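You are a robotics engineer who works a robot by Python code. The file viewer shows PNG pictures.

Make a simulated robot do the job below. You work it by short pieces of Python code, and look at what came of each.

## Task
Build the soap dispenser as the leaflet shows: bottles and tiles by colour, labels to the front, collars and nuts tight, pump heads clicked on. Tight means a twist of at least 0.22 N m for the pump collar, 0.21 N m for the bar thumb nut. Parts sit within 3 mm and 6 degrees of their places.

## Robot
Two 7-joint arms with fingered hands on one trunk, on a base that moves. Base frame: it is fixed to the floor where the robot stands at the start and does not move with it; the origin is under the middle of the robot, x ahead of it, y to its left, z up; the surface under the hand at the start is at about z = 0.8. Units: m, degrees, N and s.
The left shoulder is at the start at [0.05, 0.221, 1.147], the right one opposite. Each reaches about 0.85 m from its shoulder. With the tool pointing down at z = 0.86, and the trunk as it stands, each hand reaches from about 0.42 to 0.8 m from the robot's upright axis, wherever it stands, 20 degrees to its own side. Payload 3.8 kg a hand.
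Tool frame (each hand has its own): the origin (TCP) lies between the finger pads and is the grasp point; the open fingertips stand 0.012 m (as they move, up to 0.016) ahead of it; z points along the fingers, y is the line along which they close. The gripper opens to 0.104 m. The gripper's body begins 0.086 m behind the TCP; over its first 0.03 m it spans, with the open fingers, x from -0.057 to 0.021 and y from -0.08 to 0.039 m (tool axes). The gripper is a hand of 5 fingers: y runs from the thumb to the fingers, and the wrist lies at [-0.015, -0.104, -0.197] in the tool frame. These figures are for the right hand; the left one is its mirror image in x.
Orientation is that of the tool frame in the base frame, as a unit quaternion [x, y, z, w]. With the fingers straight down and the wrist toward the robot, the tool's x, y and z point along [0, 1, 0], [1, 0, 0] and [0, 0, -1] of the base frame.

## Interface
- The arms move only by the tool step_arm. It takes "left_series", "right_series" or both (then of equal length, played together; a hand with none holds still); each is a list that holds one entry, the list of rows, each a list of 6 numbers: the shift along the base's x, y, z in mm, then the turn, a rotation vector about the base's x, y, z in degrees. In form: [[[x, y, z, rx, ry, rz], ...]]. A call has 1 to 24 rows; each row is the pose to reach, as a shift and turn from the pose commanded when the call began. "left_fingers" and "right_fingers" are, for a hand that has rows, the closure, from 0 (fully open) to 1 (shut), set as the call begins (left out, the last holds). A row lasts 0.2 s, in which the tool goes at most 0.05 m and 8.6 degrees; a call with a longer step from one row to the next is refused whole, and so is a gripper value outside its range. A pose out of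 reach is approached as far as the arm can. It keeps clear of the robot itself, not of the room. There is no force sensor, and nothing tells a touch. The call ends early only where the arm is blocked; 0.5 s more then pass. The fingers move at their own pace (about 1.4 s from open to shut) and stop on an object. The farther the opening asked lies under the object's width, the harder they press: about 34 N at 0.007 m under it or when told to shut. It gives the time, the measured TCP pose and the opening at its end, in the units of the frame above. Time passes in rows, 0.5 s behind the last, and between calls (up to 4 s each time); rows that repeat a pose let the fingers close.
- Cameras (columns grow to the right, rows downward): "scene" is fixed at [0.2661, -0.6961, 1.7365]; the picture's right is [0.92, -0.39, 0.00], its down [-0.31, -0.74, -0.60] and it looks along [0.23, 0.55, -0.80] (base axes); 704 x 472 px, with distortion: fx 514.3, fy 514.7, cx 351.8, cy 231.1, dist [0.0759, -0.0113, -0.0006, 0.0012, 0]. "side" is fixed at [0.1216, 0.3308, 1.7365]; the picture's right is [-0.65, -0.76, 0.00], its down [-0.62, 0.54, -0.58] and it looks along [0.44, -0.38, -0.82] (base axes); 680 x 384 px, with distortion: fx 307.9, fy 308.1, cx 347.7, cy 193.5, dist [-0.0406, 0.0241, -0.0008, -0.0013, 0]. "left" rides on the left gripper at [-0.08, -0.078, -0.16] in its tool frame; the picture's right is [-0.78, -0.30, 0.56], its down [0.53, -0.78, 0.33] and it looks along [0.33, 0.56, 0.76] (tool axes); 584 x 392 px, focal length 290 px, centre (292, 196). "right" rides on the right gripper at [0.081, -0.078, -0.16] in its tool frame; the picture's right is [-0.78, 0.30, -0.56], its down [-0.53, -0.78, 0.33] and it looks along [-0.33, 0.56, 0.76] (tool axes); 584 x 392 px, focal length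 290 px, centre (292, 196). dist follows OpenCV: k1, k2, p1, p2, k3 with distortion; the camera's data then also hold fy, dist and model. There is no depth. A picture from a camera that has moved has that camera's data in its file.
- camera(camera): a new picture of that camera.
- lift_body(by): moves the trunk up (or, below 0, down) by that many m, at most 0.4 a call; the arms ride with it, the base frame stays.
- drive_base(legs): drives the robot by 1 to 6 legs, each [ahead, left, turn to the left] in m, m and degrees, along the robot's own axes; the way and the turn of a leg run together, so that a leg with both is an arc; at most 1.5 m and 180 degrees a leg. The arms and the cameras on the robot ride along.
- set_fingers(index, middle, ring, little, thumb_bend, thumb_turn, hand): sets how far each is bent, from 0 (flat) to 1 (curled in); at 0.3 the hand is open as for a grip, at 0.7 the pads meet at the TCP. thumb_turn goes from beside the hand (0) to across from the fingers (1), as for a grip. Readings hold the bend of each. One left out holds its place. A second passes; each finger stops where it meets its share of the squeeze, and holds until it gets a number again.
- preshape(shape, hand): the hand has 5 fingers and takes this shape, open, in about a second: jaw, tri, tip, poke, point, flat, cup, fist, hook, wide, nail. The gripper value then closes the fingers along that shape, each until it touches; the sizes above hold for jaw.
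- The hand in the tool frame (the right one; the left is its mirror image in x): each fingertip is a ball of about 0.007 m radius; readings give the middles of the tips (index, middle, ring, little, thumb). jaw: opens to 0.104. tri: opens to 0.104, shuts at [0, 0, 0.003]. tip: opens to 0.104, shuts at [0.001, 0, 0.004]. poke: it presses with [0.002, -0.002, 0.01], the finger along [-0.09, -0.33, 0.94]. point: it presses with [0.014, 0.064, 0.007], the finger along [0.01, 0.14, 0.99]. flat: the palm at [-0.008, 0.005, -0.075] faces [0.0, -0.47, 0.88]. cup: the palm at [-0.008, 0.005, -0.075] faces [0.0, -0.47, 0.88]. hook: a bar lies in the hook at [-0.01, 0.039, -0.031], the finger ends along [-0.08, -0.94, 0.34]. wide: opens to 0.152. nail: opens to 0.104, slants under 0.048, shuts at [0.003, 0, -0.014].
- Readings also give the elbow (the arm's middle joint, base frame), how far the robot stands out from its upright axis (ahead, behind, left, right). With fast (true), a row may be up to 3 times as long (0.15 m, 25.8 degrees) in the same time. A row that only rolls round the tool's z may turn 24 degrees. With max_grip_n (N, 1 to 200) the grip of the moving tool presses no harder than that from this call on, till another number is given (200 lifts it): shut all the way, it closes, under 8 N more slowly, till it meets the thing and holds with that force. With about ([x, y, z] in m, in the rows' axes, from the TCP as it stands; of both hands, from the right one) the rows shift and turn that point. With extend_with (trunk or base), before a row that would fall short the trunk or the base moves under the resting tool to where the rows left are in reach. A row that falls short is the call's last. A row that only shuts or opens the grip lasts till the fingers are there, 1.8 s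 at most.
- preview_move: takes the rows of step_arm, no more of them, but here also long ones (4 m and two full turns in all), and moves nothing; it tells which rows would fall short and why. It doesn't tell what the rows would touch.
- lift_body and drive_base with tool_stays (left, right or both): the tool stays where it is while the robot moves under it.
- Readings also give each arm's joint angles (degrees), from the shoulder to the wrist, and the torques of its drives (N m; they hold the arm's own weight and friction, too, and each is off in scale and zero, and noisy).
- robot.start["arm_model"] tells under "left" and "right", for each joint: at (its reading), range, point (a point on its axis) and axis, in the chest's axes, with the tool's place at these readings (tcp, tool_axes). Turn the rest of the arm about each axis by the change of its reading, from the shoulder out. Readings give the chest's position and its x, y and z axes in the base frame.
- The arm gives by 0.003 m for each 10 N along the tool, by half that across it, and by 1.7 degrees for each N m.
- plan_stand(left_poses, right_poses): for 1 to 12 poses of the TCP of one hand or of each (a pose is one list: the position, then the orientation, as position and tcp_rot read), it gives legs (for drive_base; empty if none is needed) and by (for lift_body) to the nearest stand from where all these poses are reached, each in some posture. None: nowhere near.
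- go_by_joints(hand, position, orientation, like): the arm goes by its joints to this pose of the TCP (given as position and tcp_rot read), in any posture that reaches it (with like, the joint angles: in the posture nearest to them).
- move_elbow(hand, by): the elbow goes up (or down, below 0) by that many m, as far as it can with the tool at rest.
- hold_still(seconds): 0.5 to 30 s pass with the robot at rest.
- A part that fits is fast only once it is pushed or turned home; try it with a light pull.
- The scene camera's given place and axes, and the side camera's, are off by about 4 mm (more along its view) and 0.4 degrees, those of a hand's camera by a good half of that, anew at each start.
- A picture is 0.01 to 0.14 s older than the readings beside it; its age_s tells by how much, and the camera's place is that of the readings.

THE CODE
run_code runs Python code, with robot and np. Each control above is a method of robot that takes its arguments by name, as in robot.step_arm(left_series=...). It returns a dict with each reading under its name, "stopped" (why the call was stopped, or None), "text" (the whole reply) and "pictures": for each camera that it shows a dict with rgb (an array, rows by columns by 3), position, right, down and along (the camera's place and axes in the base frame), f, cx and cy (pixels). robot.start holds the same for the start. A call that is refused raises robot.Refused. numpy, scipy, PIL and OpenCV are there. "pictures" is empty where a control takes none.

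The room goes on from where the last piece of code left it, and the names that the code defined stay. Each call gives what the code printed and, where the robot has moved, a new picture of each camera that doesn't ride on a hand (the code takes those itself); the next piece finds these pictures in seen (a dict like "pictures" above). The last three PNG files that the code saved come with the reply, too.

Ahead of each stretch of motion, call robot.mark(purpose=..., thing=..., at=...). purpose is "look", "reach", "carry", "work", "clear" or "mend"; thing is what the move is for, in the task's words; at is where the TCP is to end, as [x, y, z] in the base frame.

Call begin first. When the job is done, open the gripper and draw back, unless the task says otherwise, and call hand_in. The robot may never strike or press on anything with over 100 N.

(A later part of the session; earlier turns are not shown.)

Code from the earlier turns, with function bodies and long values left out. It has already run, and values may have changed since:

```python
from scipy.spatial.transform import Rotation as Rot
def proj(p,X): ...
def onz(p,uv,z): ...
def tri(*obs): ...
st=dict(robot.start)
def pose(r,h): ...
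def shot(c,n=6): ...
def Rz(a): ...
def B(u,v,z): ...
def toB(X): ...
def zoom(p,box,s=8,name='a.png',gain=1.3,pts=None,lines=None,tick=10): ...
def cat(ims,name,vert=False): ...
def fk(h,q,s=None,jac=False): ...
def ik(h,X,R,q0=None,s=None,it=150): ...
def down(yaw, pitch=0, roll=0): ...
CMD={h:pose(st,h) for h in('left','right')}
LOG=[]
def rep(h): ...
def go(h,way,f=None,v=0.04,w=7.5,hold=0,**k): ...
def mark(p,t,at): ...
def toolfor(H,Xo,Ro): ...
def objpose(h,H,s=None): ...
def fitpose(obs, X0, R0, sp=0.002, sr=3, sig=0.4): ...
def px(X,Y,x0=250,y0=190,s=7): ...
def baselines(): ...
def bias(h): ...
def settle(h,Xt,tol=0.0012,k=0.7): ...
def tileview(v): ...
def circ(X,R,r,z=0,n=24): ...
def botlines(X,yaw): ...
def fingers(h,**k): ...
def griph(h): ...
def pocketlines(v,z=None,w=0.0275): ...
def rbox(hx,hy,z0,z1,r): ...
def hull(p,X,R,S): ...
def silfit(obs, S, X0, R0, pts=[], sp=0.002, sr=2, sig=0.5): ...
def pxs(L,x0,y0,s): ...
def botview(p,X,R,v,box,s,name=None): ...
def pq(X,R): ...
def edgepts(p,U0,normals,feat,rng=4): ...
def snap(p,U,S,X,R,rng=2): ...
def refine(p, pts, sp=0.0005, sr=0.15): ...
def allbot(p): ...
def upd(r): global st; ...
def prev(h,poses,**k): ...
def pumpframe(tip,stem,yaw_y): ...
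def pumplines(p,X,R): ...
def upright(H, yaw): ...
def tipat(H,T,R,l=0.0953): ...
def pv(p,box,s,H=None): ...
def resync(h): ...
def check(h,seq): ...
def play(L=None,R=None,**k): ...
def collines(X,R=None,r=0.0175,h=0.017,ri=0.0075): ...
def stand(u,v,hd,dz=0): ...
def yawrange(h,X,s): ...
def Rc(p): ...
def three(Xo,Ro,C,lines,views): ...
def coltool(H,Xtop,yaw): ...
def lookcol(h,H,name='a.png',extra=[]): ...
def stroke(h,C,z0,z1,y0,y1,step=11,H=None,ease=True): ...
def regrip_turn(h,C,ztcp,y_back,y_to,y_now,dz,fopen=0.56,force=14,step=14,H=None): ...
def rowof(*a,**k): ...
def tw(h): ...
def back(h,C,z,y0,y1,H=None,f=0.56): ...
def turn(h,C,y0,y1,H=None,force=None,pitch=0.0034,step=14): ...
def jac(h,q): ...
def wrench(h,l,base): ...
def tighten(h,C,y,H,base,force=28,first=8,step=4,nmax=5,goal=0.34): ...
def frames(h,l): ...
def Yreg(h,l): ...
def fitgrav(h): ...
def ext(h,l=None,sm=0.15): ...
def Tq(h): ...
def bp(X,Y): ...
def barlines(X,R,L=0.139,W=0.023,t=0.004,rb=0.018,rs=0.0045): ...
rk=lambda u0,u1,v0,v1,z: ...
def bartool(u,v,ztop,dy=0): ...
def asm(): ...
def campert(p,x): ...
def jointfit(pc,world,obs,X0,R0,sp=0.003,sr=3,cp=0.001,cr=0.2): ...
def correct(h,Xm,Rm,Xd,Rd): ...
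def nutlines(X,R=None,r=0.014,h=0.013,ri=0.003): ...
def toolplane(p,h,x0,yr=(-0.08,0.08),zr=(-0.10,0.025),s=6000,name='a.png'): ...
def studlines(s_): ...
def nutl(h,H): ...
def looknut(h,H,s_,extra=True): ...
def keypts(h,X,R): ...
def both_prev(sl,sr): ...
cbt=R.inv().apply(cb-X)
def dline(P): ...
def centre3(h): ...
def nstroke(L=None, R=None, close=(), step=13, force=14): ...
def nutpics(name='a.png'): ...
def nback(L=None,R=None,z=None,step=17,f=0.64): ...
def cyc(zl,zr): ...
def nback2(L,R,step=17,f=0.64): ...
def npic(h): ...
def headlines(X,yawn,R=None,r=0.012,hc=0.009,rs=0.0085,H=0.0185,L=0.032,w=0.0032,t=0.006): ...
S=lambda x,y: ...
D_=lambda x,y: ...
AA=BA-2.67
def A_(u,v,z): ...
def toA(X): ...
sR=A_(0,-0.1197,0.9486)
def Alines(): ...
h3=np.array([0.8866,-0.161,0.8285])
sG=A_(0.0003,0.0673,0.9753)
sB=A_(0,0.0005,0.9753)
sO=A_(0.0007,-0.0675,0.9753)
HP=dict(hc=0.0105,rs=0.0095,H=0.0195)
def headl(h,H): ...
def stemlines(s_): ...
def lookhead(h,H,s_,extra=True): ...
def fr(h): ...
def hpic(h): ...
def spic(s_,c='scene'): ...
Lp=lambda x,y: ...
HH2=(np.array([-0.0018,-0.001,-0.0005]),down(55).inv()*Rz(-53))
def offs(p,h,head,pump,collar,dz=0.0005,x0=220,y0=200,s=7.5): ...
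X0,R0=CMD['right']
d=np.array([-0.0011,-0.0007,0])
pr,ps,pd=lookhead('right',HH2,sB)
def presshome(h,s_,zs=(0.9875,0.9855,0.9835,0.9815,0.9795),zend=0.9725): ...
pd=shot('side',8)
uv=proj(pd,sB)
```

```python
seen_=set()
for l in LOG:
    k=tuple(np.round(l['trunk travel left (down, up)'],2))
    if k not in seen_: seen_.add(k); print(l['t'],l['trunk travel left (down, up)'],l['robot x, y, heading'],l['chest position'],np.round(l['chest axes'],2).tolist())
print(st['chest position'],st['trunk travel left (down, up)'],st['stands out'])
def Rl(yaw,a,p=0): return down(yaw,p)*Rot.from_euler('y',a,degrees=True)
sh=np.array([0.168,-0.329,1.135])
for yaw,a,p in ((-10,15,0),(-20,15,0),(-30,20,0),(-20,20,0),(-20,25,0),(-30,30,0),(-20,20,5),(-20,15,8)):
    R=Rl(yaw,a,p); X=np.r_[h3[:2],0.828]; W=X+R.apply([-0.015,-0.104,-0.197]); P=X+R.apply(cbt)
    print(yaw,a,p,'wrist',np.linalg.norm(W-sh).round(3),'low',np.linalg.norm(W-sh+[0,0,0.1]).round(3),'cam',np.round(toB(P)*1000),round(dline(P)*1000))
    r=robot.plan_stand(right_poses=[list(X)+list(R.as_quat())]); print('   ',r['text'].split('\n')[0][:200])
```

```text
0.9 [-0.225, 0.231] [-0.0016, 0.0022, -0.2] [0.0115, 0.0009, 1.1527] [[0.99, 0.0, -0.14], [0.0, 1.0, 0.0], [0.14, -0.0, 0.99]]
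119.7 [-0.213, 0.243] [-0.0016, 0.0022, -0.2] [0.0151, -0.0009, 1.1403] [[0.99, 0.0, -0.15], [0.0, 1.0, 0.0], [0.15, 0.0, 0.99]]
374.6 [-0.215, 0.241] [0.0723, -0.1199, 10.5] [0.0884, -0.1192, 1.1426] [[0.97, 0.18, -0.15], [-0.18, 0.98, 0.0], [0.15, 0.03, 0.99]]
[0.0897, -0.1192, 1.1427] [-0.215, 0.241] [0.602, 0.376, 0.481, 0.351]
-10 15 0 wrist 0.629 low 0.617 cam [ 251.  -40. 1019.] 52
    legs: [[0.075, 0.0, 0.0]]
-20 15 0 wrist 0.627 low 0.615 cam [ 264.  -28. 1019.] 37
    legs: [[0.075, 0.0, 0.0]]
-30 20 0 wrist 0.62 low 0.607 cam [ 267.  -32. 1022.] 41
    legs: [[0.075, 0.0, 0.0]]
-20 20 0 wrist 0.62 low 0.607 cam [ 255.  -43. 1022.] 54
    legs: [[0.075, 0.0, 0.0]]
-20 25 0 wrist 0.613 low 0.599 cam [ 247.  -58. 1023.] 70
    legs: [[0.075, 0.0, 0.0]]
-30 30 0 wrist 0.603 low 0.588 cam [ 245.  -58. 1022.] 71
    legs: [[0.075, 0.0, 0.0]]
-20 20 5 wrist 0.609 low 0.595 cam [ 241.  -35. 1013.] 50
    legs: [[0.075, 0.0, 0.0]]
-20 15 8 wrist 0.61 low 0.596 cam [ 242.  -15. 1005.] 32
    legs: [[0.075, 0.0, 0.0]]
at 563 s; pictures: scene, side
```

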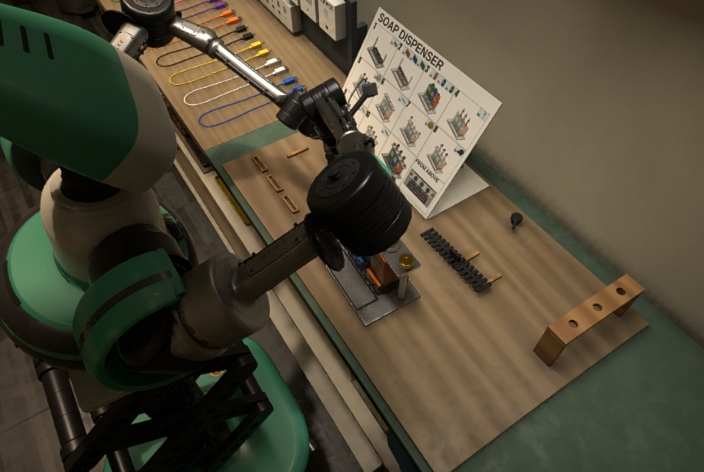

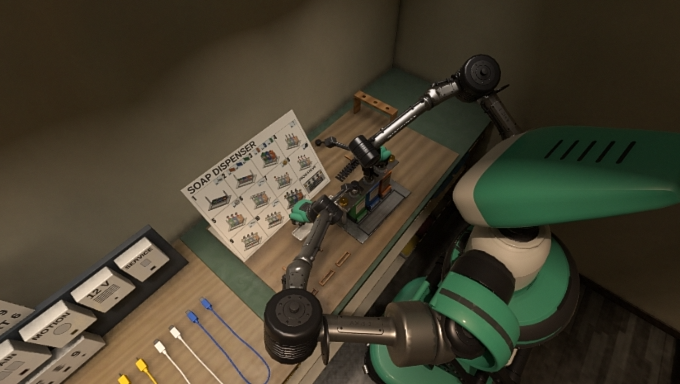

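```python
X0,R0=CMD['right']
play(R=[(np.r_[X0[:2],z],R0) for z in (0.984,0.9815)],quiet=True); fr('right')
mark('clear','pump head',X0+[0,0,0.03])
play(R=[CMD['right']],rf=0.62,quiet=True)
pr=shot('right',4); zoom(pr,(225,195,335,305),8,'a.png',gain=2.0,lines=headlines(np.r_[sB[:2],0.985],AA+180,**HP))
X0,R0=CMD['right']; R3=Rl(-12,15)
way=[(X0+[0,0,0.028],R0),(B(0.08,-0.04,1.012),Rl(-45,4)),(B(0.2,-0.10,0.99),Rl(-22,12)),(np.array([0.848,-0.168,0.972]),R3)]
prev('right',way)
mark('reach','pump head',np.r_[h3[:2],0.8265])
go('right',way,v=0.04)
print(st['right_elbow'],st['left_elbow'])
```

```text
[  8.4  13.5   4.3 -10.6  15.1   4.4  -0.8 -17.2   1.8] [-1.54 -1.49 -3.03  0.04 -0.11  0.01] cmd z 0.9815
every row is in reach
right t 567.6 B [ 284.4 -105.3  972.7] err [1.6 0.1 0.7] [-0.3  0.1  0.1] open 0.0403 q [111.7, 24.8, -114.0, 53.5, 86.9, -49.5, 62.5] tq [14.3, 0.82, 6.89, -2.62, -0.22, 1.03, 0.22]
[0.4514, -0.3744, 1.1928] [0.2737, 0.3254, 1.1875]
at 568 s; pictures: scene, side, a.png
```

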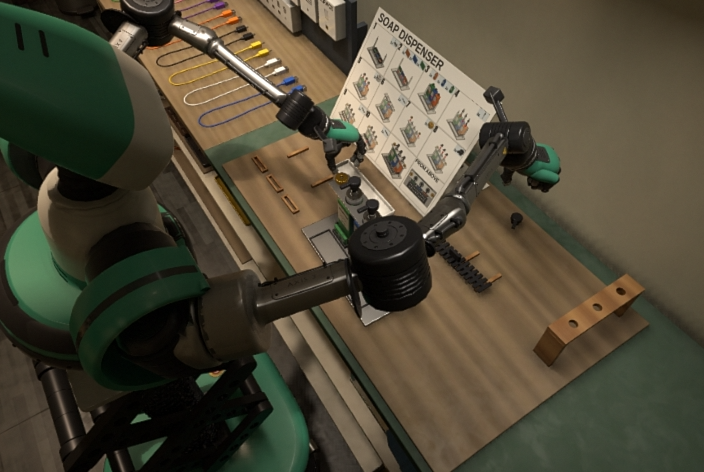

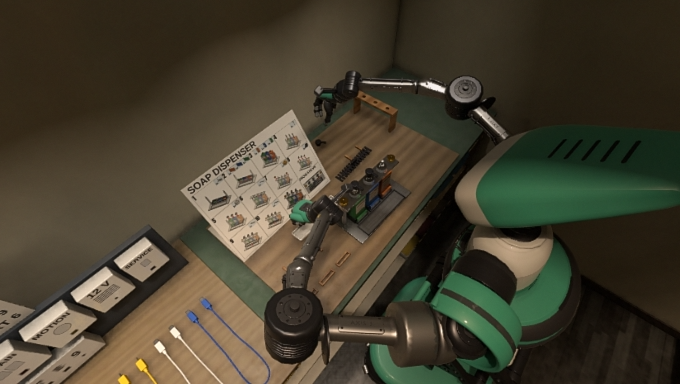

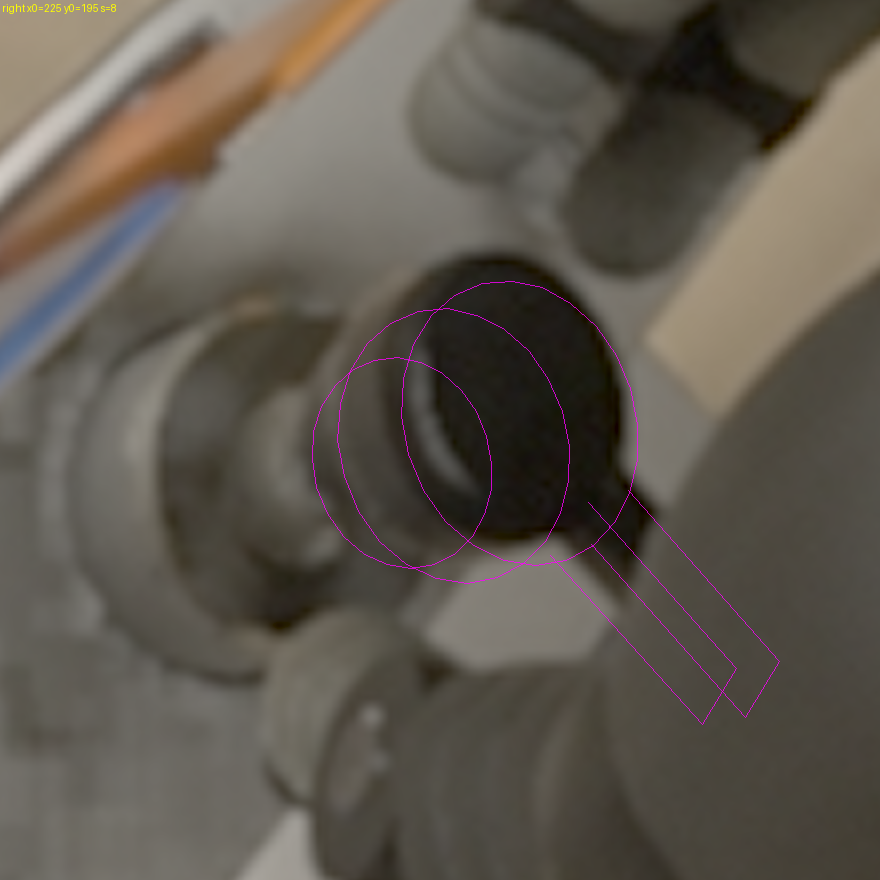

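```python
r=upd(robot.lift_body(by=-0.10,tool_stays='left')); print(r['stopped'],r['text'].split('\n')[0][:300])
resync('right'); resync('left'); rep('right'); rep('left'); print(st['chest position'],st['right_elbow'],st['left_elbow'])
X3=np.r_[h3[:2],0.8265]-R3.apply([0,-0.001,0.0035])*[1,1,0]
prev('right',[(X3+[0,0,0.033],R3),(X3,R3)])
pr=shot('right',5); uv=proj(pr,h3)
zoom(pr,(int(uv[0])-50,int(uv[1])-40,int(uv[0])+50,int(uv[1])+60),8,'a.png',gain=2.0,lines=headlines(h3,-137.5,**HP)); zoom(pr,(0,0,584,392),2,'b.png')
```

```text
None t: 569.8
right resync [ 0.9 -0.5 -0.1]
left resync [ 0.3 -0.2 -1.1]
right t 569.8 B [ 281.9 -104.1  872.2] err [-0.9  0.5  0.1] [0. 0. 0.] open 0.0403 q [91.8, 31.7, -56.8, 71.7, 45.9, -76.1, 59.5] tq [12.74, 1.28, 7.98, 4.64, -0.23, 1.08, 0.19]
left t 569.8 B [ 67.3 207.4 872. ] err [-0.3  0.2  1.1] [0. 0. 0.] open 0.0395 q [135.3, 51.1, -111.1, 122.4, 69.2, -69.7, 75.4] tq [13.42, -2.4, 7.41, -2.68, -0.79, 0.41, 0.16]
[0.1296, -0.1113, 1.0318] [0.4842, -0.4075, 0.9641] [0.2727, 0.3499, 1.1059]
every row is in reach
at 570 s; pictures: scene, side, a.png, b.png
```

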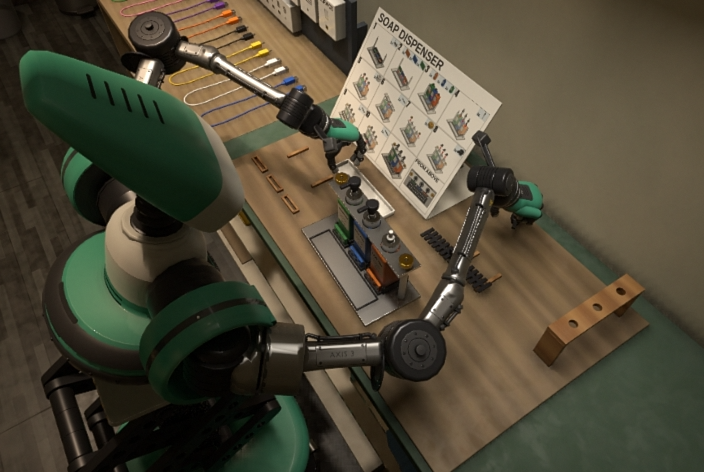

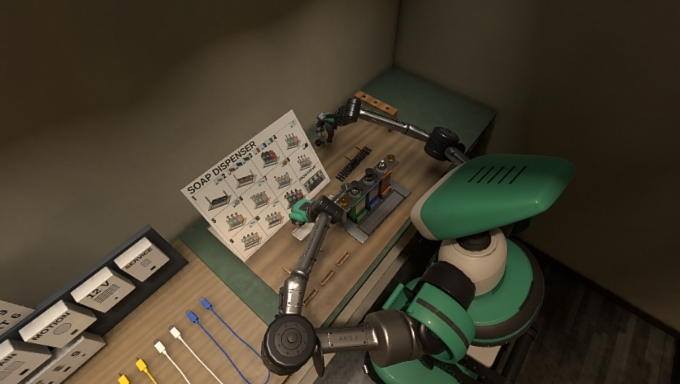

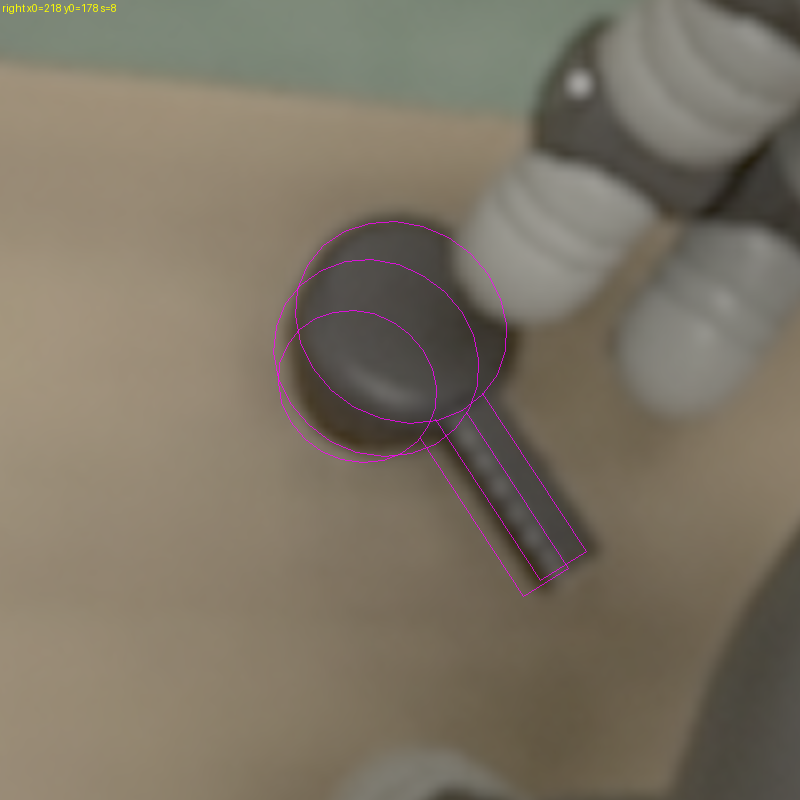

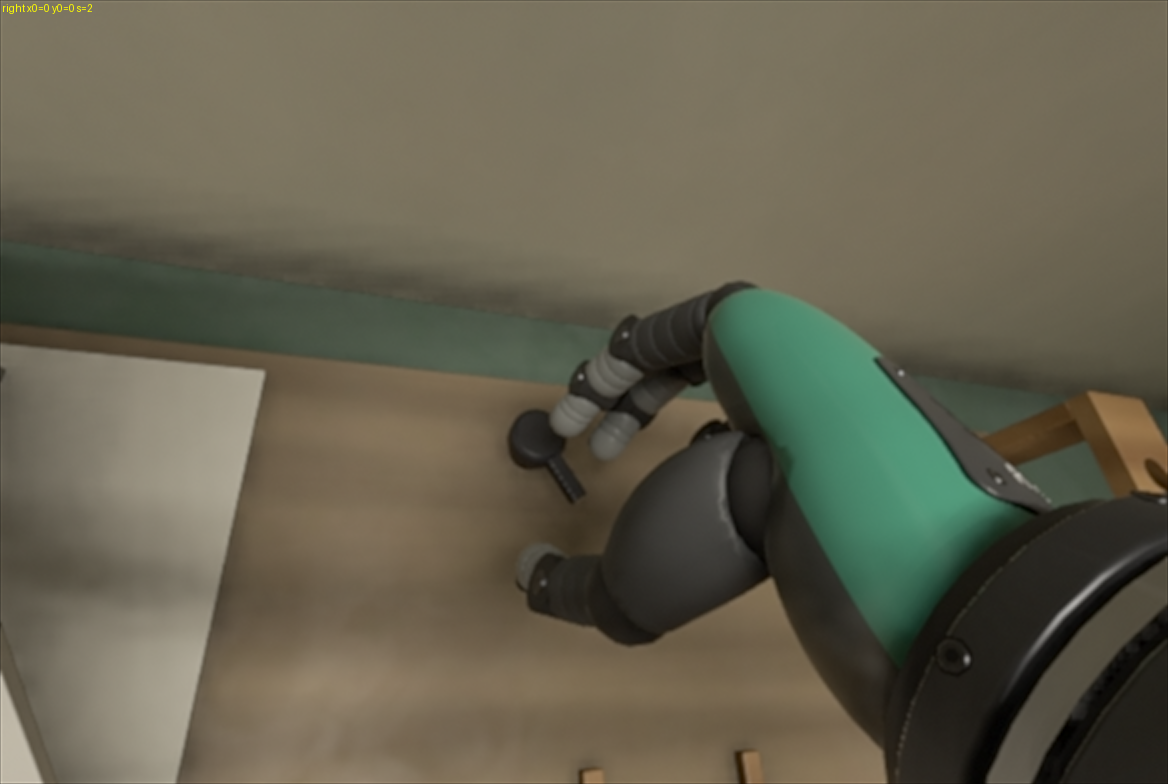

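```python
print(toB(onz(pr,np.array([250,156.]),0.80)),toB(onz(pr,np.array([250,189.]),0.81)))
print(onz(pr,px(408,318,218,178,8),0.8285))
q,e,a,el=ik('right',X3,R3); x,T_,J,pts=fk('right',q,st,True); print(q.round(0),np.round(pts,3))
def segd(P,a,b): t=np.clip((P-a)@(b-a)/((b-a)@(b-a)),0,1); return np.linalg.norm(P-a-t*(b-a)),t
for P in (sR,A_(-0.025,-0.134,0.932),A_(0.025,-0.134,0.932),sO): print(segd(P,np.array(pts[3]),np.array(pts[5])))
r=robot.preview_move(right_series=[[rowof(*CMD['right'],X3,R3)]]); print(r['text'][:600])
```

```text
[ 0.4061 -0.0947  0.8   ] [ 0.3596 -0.0927  0.81  ]
[ 0.887  -0.1615  0.8285]
[ 92.  25. -59.  56.  45. -66.  54.] [[ 0.195 -0.254  1.02 ]
 [ 0.207 -0.322  1.02 ]
 [ 0.289 -0.344  0.999]
 [ 0.491 -0.369  0.962]
 [ 0.593 -0.331  0.97 ]
 [ 0.772 -0.205  1.013]
 [ 0.806 -0.2    0.971]]
(np.float64(0.0822998102786709), np.float64(0.3748610254783507))
(np.float64(0.08487638282740391), np.float64(0.2812863903122626))
(np.float64(0.07403908598320545), np.float64(0.4195535402662549))
(np.float64(0.12354461064855622), np.float64(0.4501555759300466))
every row is in reach
right fingertips at the last pose, as now bent (base frame): [[0.916, -0.158, 0.825], [0.912, -0.175, 0.82], [0.873, -0.198, 0.874], [0.869, -0.211, 0.877], [0.86, -0.155, 0.823]]
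at 570 s; pictures: scene, side
```

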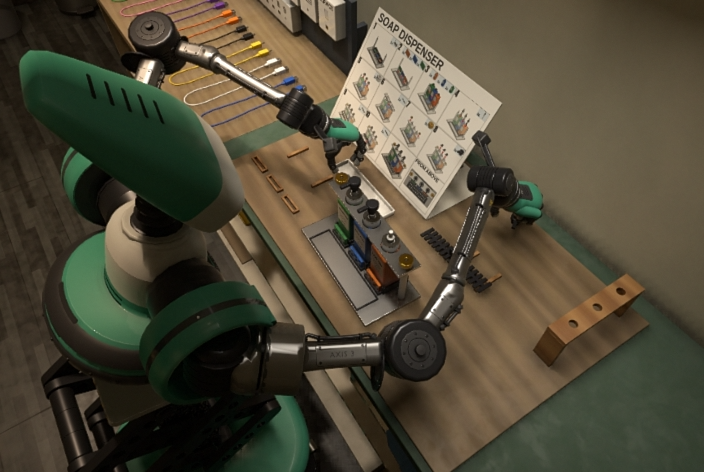

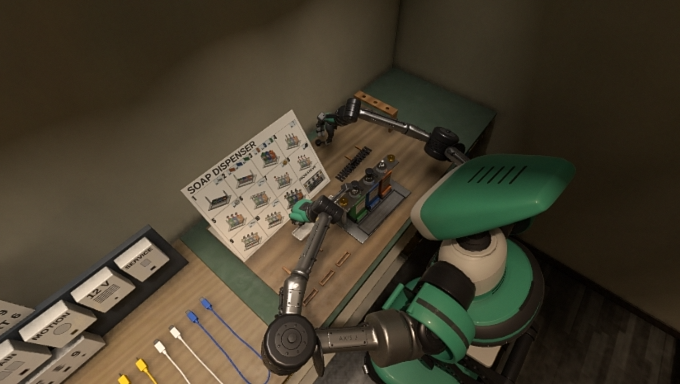

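```python
h3=np.array([0.8868,-0.1613,0.8285]); X3=np.r_[h3[:2],0.8265]-R3.apply([-0.0005,-0.001,0.0035])*[1,1,0]
go('right',[(X3+[0,0,0.026],R3)],f=0.64,v=0.02); print(st['right_elbow'])
pr=shot('right',4); uv=proj(pr,h3); hh=zoom(pr,(int(uv[0])-50,int(uv[1])-50,int(uv[0])+50,int(uv[1])+50),8,'a.png',gain=2.0,lines=headlines(h3,-137.5,**HP))
if st['right_elbow'][1]<-0.355:
    go('right',[(X3,R3)],v=0.008); print(st['right_elbow'])
    play(R=[CMD['right']]*4,rf=1.0,max_grip_n=18); fr('right'); print(centre3('right'))
    pr=shot('right',4); cat([hh,zoom(pr,(235,195,335,295),8,None,gain=2.0,lines=headlines(h3,-137.5,**HP))],'a.png')
```

```text
right t 571.1 B [ 323.  -105.5  854.1] err [0.  0.7 1.6] [ 0.  -0.2 -0.1] open 0.0385 q [93.9, 24.1, -57.4, 55.7, 44.8, -69.3, 53.5] tq [14.0, 1.3, 6.9, 6.15, -0.23, 1.12, 0.26]
[0.4965, -0.3678, 0.9715]
right t 572.4 B [ 322.5 -106.3  826.9] err [-0.4 -0.2  0.4] [ 0.  -0.2 -0.1] open 0.0385 q [91.3, 24.2, -57.6, 55.8, 43.7, -66.9, 54.2] tq [14.16, 1.58, 6.97, 6.08, -0.17, 1.01, 0.2]
[0.4932, -0.3681, 0.9602]
right t 574.3 B [ 322.3 -106.4  826.3] err [-0.6 -0.3 -0.2] [ 0.  -0.2 -0.1] open 0.0176 q [91.2, 24.2, -57.6, 55.8, 43.6, -66.8, 54.2] tq [13.98, 1.66, 7.04, 5.92, -0.17, 1.02, 0.2]
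[  8.1  12.    3.3  -8.9  14.6   3.6  -0.3 -19.1   2.1] [-0.14  0.06  0.11  0.05  0.01  0.04] cmd z 0.8265
(array([-0.0027, -0.0018]), np.float64(0.01749972666903106))
at 574 s; pictures: scene, side, a.png
```

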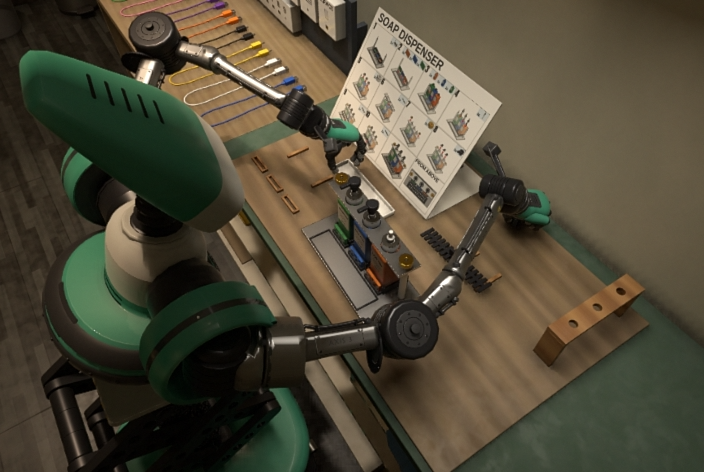

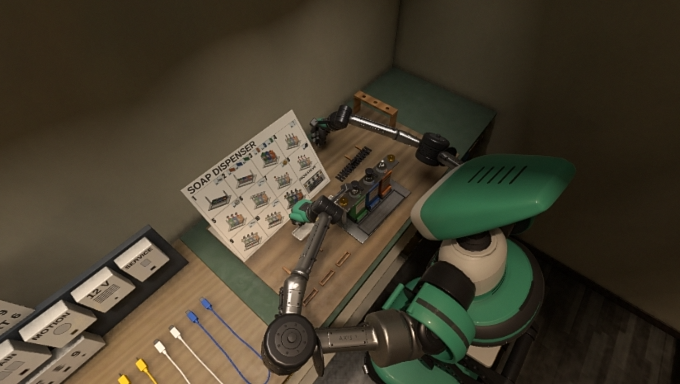

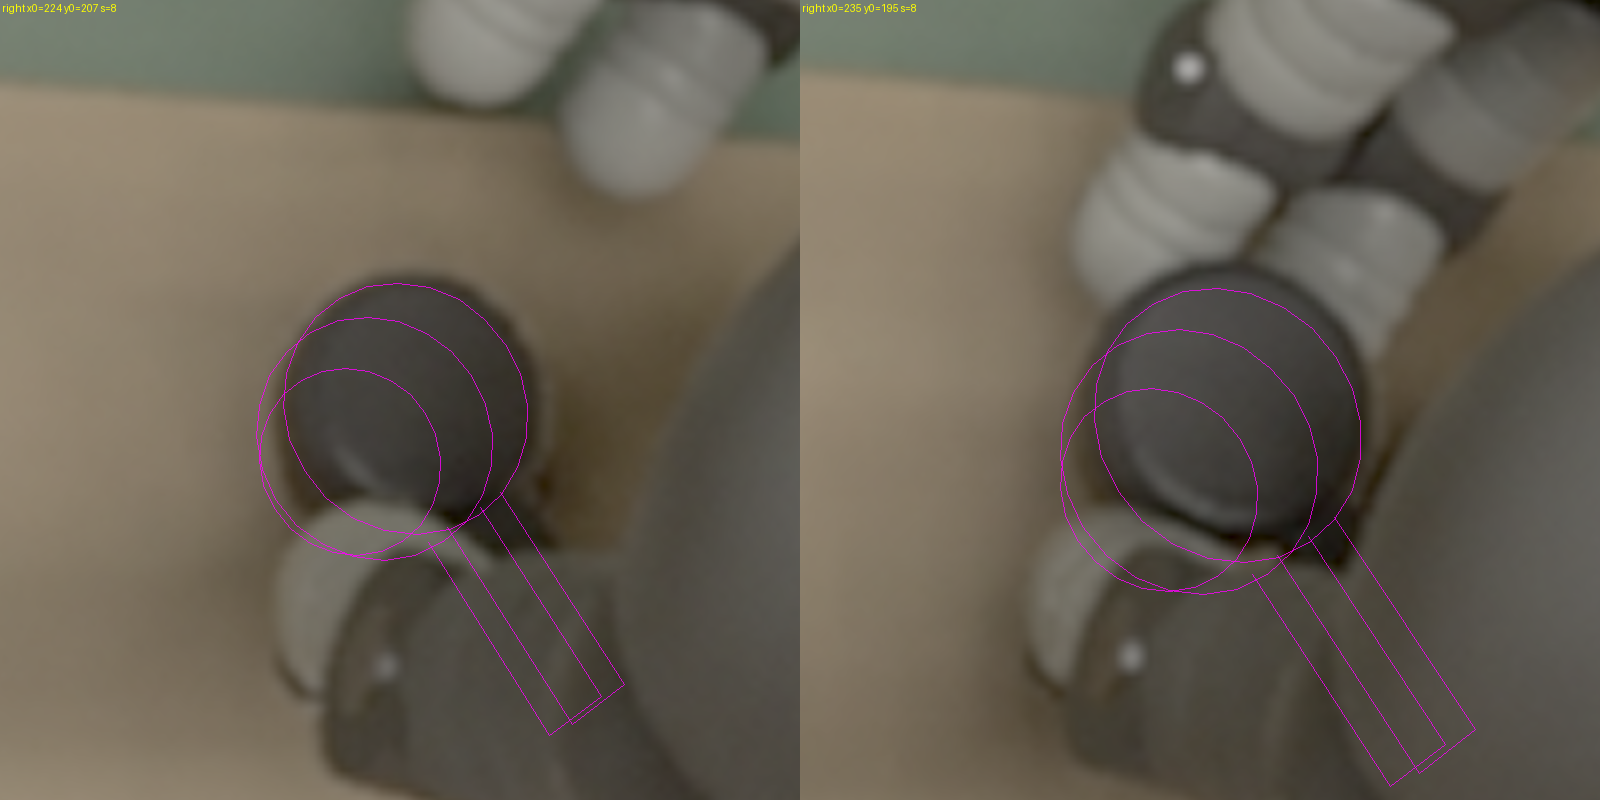

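```python
X0,R0=CMD['right']
HH3=(R3.inv().apply([0,0,0.002])+np.array([-0.0018,-0.0015,0]),R3.inv()*Rz(-137.5))
mark('carry','pump head',np.r_[sO[:2],0.982])
go('right',[(X0+[-0.004,0,0.022],R0),(np.array([0.835,-0.175,0.88]),R0)],v=0.025)
r=upd(robot.lift_body(by=0.10,tool_stays='left')); print(r['stopped'],r['text'].split('\n')[0][:300])
resync('right'); resync('left'); rep('right'); rep('left'); print(st['chest position'],st['right_elbow'],st['left_elbow'])
fr('right')
Ro=Rz(AA+180); Xa,Ra=toolfor(HH3,np.r_[sO[:2],1.006],Ro)
way=[(B(0.13,-0.09,1.01),Rz(-20)*R3),(B(0.03,-0.075,1.015),Rz(-33)*R3),(Xa,Ra)]
prev('right',way+[(Xa-[0,0,0.034],Ra)])
pr=shot('right',4); zoom(pr,(235,195,335,295),8,'a.png',gain=2.0,lines=headl('right',HH3))
```

```text
right t 575.8 B [ 268.4 -109.8  879.3] err [-0.3 -0.1 -0.7] [-0.1 -0.3  0.2] open 0.0164 q [90.9, 34.7, -56.2, 77.2, 46.2, -77.7, 60.6] tq [13.05, 1.46, 8.69, 4.48, -0.18, 0.9, 0.12]
None t: 578.0
right resync [-0.7  0.   1.9]
left resync [-0.2 -1.3  1.6]
right t 578.0 B [ 269.7 -109.5  977.8] err [ 0.7 -0.  -1.9] [0. 0. 0.] open 0.0168 q [74.1, 17.5, -31.5, 61.9, 25.4, -78.8, 44.9] tq [14.08, 2.19, 5.38, 8.64, -0.08, 1.0, 0.13]
left t 578.0 B [ 68.  208.4 869.3] err [ 0.2  1.3 -1.6] [0. 0. 0.] open 0.0395 q [115.9, 43.7, -121.1, 112.5, 54.5, -57.1, 83.0] tq [15.83, -0.1, 7.83, -1.09, -0.48, 0.1, 0.01]
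[0.0903, -0.1187, 1.1415] [0.442, -0.3516, 1.0429] [0.2731, 0.3245, 1.1876]
[  8.1  12.    3.3  -8.9  14.6   3.6  -0.3 -19.1   2.1] [-0.72 -0.39  0.74  0.05  0.05  0.11] cmd z 0.9797
every row is in reach
at 578 s; pictures: scene, side, a.png
```

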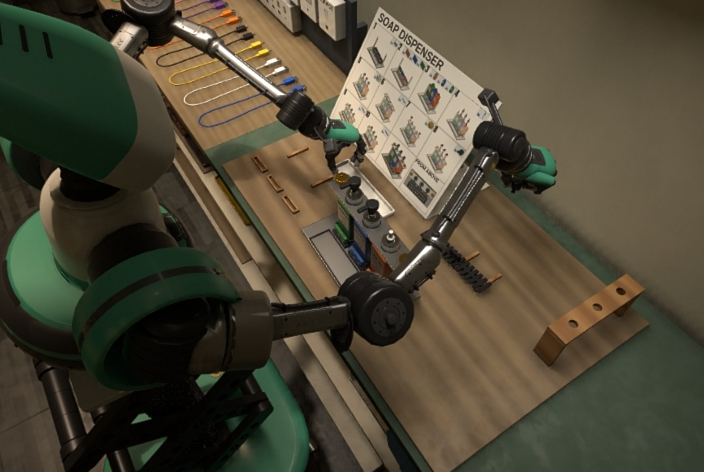

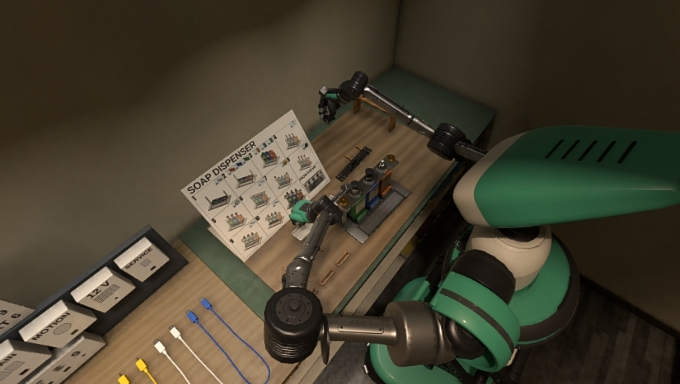

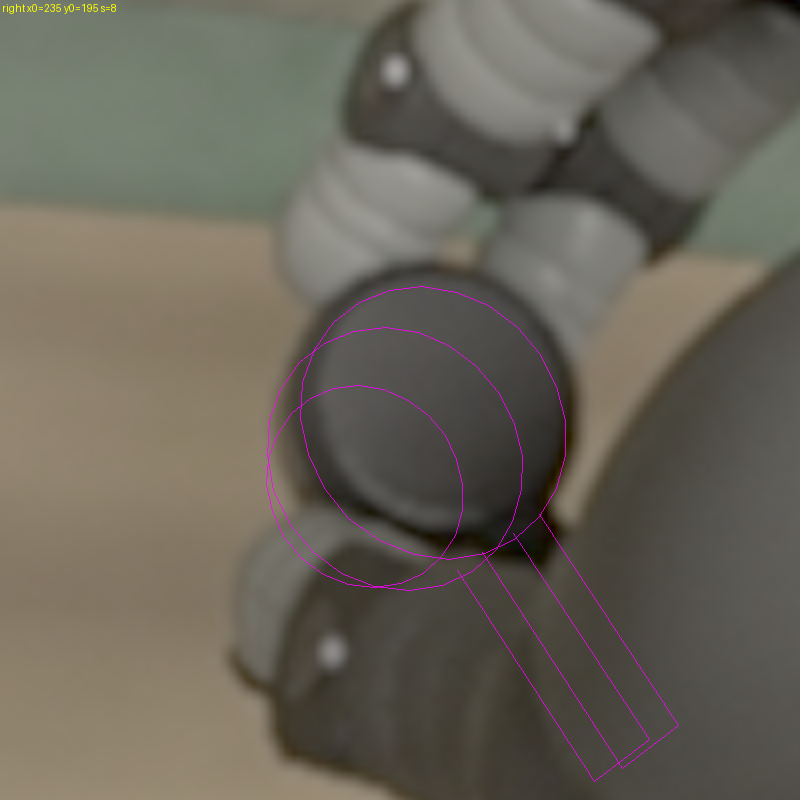

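```python
go('right',way,v=0.04); print(st['right_elbow']); fr('right')
pr,ps,pd=lookhead('right',HH3,sO)
```

```text
right t 580.3 B [  -5.3  -73.9 1001.2] err [ 0.5 -0.4 -3.3] [ 0.1 -0.2 -0. ] open 0.0172 q [97.7, 47.5, -78.8, 128.7, 58.0, -115.3, 132.4] tq [8.23, 0.55, 8.09, 0.11, -0.37, -0.06, 0.12]
[0.4201, -0.4832, 1.1384]
[  8.1  12.    3.3  -9.2  13.8   3.1  -0.8 -17.5   2.1] [-0.18  0.22  1.29 -0.07  0.13  0.02] cmd z 1.0045
at 580 s; pictures: scene, side, a.png, b.png
```

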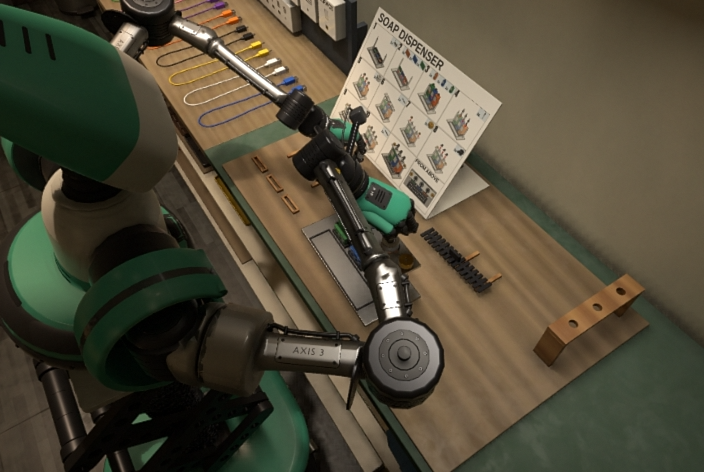

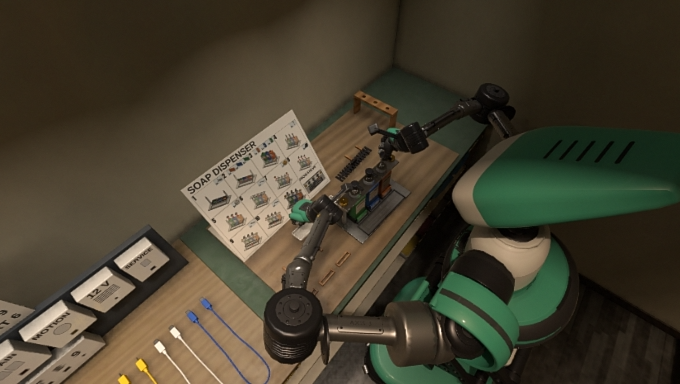

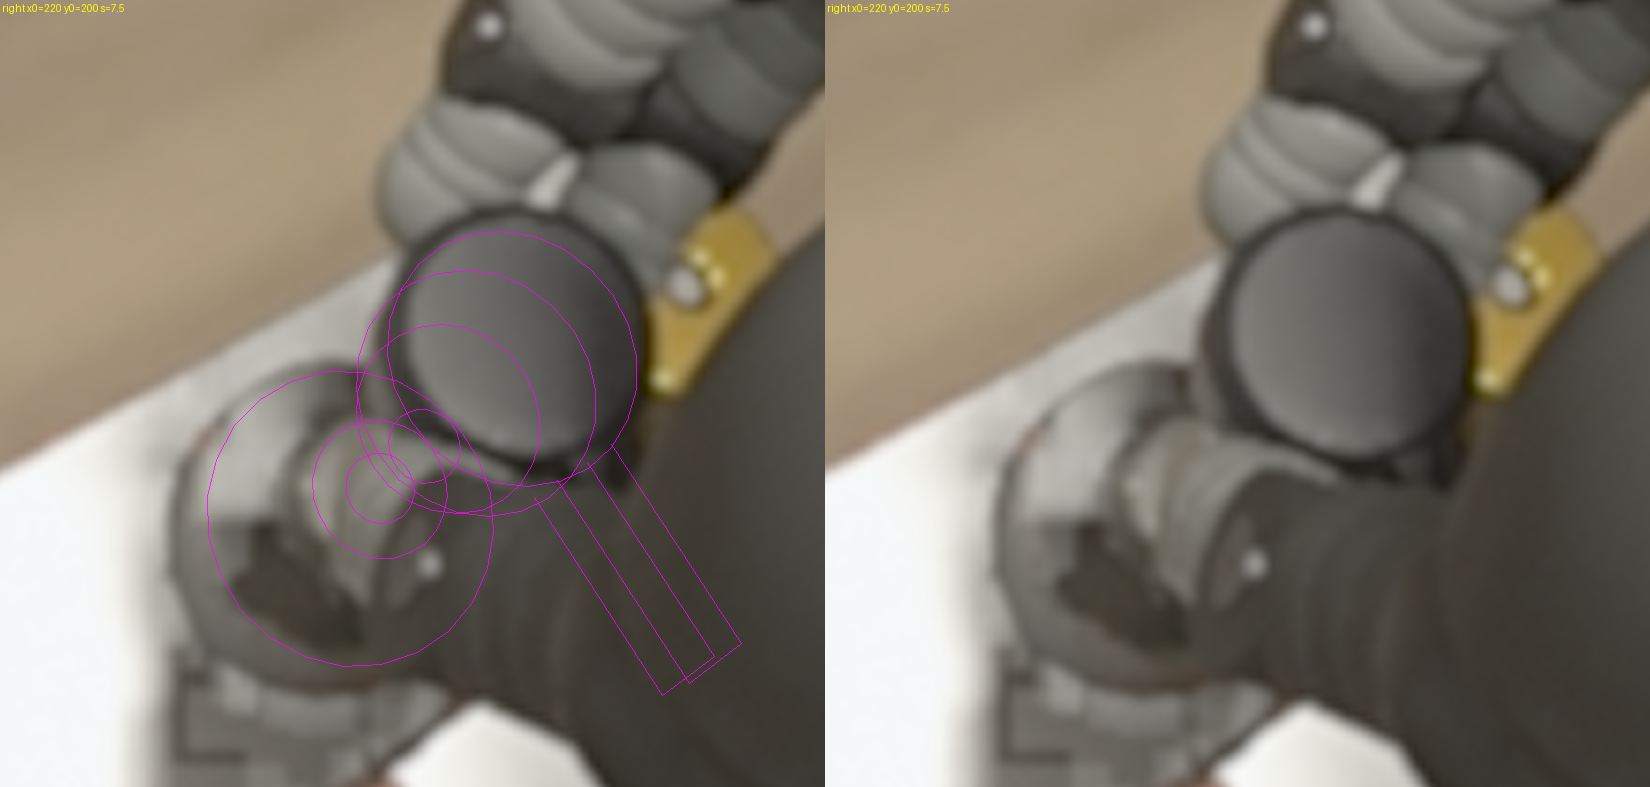

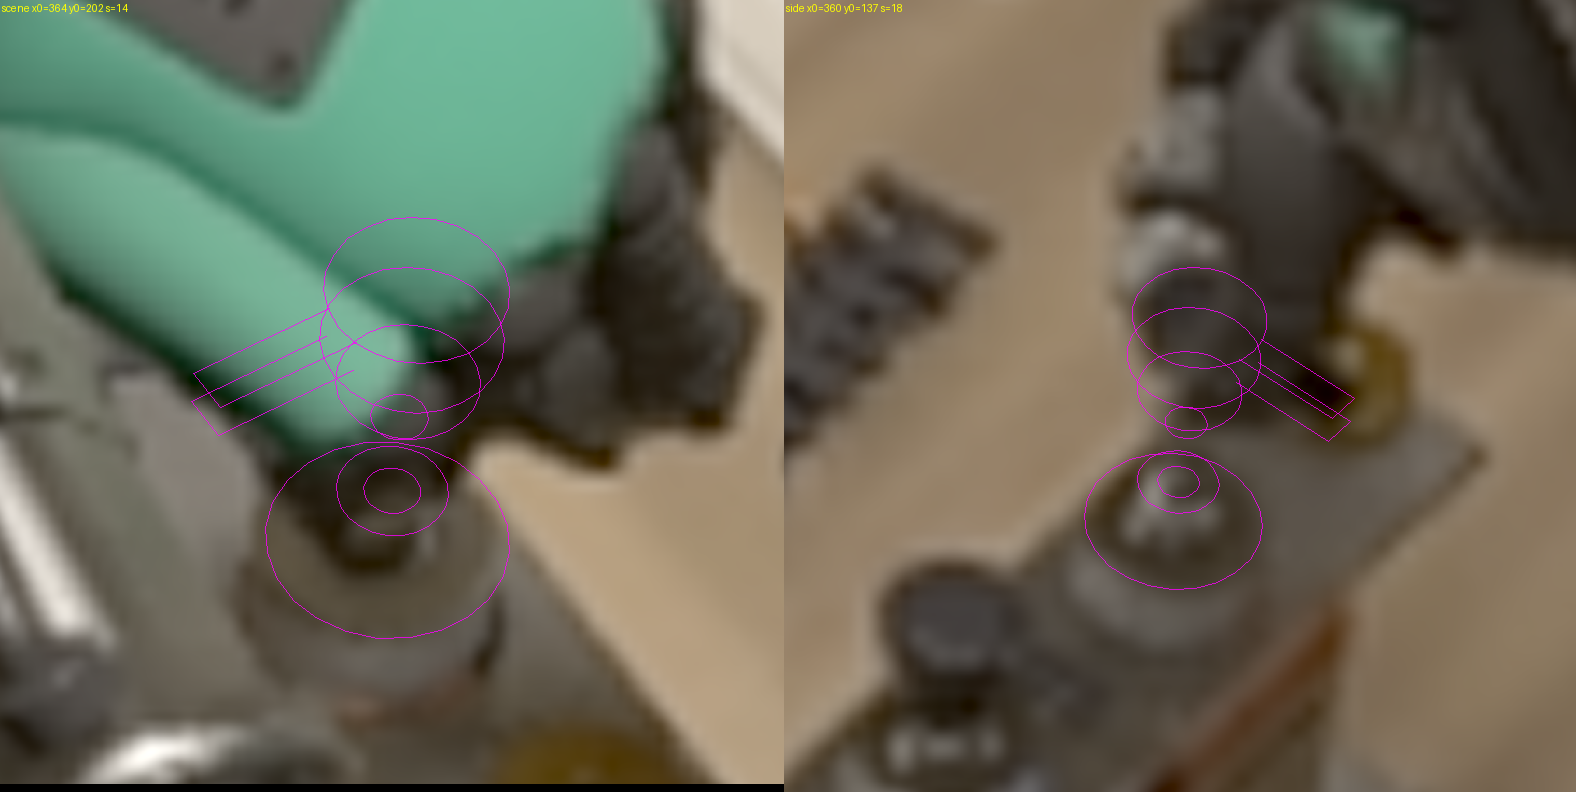

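```python
o=offs(pr,'right',(522,337),(370,478),(345,505),dz=0.002); print(sO,objpose('right',HH3)[0],CMD['right'][0]+CMD['right'][1].apply(HH3[0]))
pd2=shot('side',12)
zoom(pd2,(368,142,402,172),26,'a.png',gain=1.7)
X,e=tri((pr,px(522,337,220,200,7.5)),(pd,px(1195-784,312,360,137,18))); print(X,e)
X,e=tri((pr,px(370,478,220,200,7.5)),(pd,px(1173-784,482,360,137,18))); print(X,e)
```

```text
head [ 0.5577 -0.1892  1.0048] pump [ 0.5577 -0.1877  0.959 ] collar [ 0.5576 -0.1878  0.948 ] offset [ 0.  -1.4] cam [ 0.5284 -0.1034  1.1821]
[ 0.5562 -0.1883  0.9753] [ 0.5567 -0.1887  1.0027] [ 0.5562 -0.1883  1.006 ]
[ 0.5582 -0.1898  1.0025] [array([-0.8, -0. ]), array([ 0.1, -0.1])]
[ 0.5578 -0.1884  0.9575] [array([0.2, 0. ]), array([-0.1, -0. ])]
at 580 s; pictures: a.png
```

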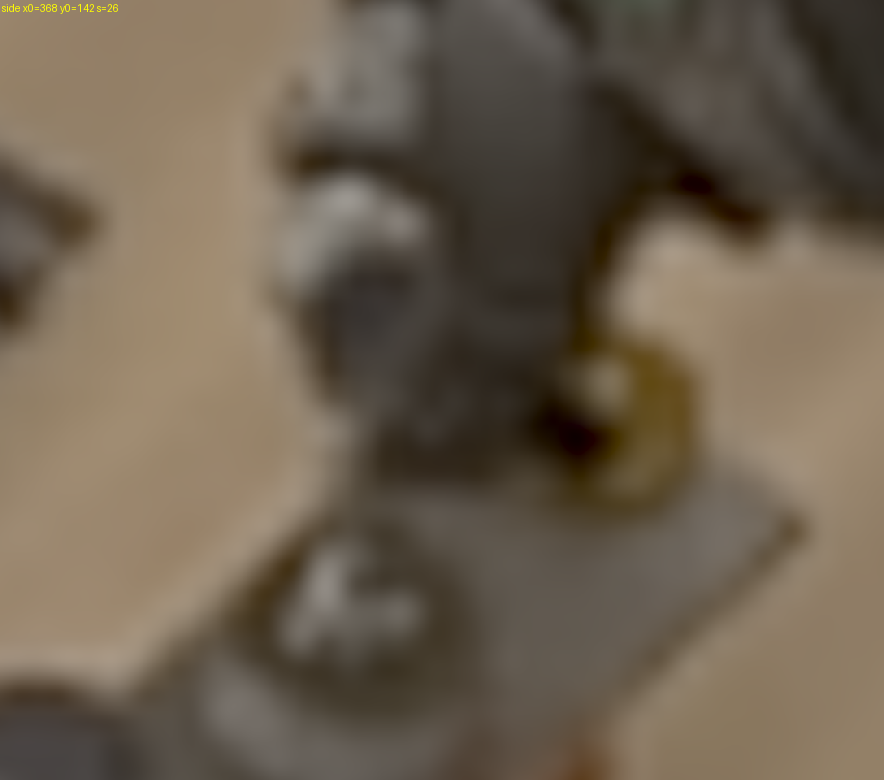

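```python
X0,R0=CMD['right']; d=np.array([-0.0001,0.0016,0])
play(R=[(np.r_[(X0+d)[:2],z],R0) for z in (1.0015,0.998,0.9945,0.9915,0.989)]); fr('right')
pr,ps,pd=lookhead('right',HH3,sO)
```

```text
right t 581.8 B [ -5.5 -71.9 988.6] err [-0.  -0.1 -0.4] [ 0.  -0.1  0.1] open 0.0169 q [105.0, 48.2, -88.8, 128.7, 60.7, -109.5, 136.0] tq [8.59, 1.17, 8.69, 0.16, -0.42, -0.29, 0.17]
[  9.2  12.7   4.3  -8.   14.3   4.1  -0.8 -17.5   2.1] [-1.42 -0.96  3.12  0.06  0.1   0.04] cmd z 0.9890
at 582 s; pictures: scene, side, a.png, b.png
```

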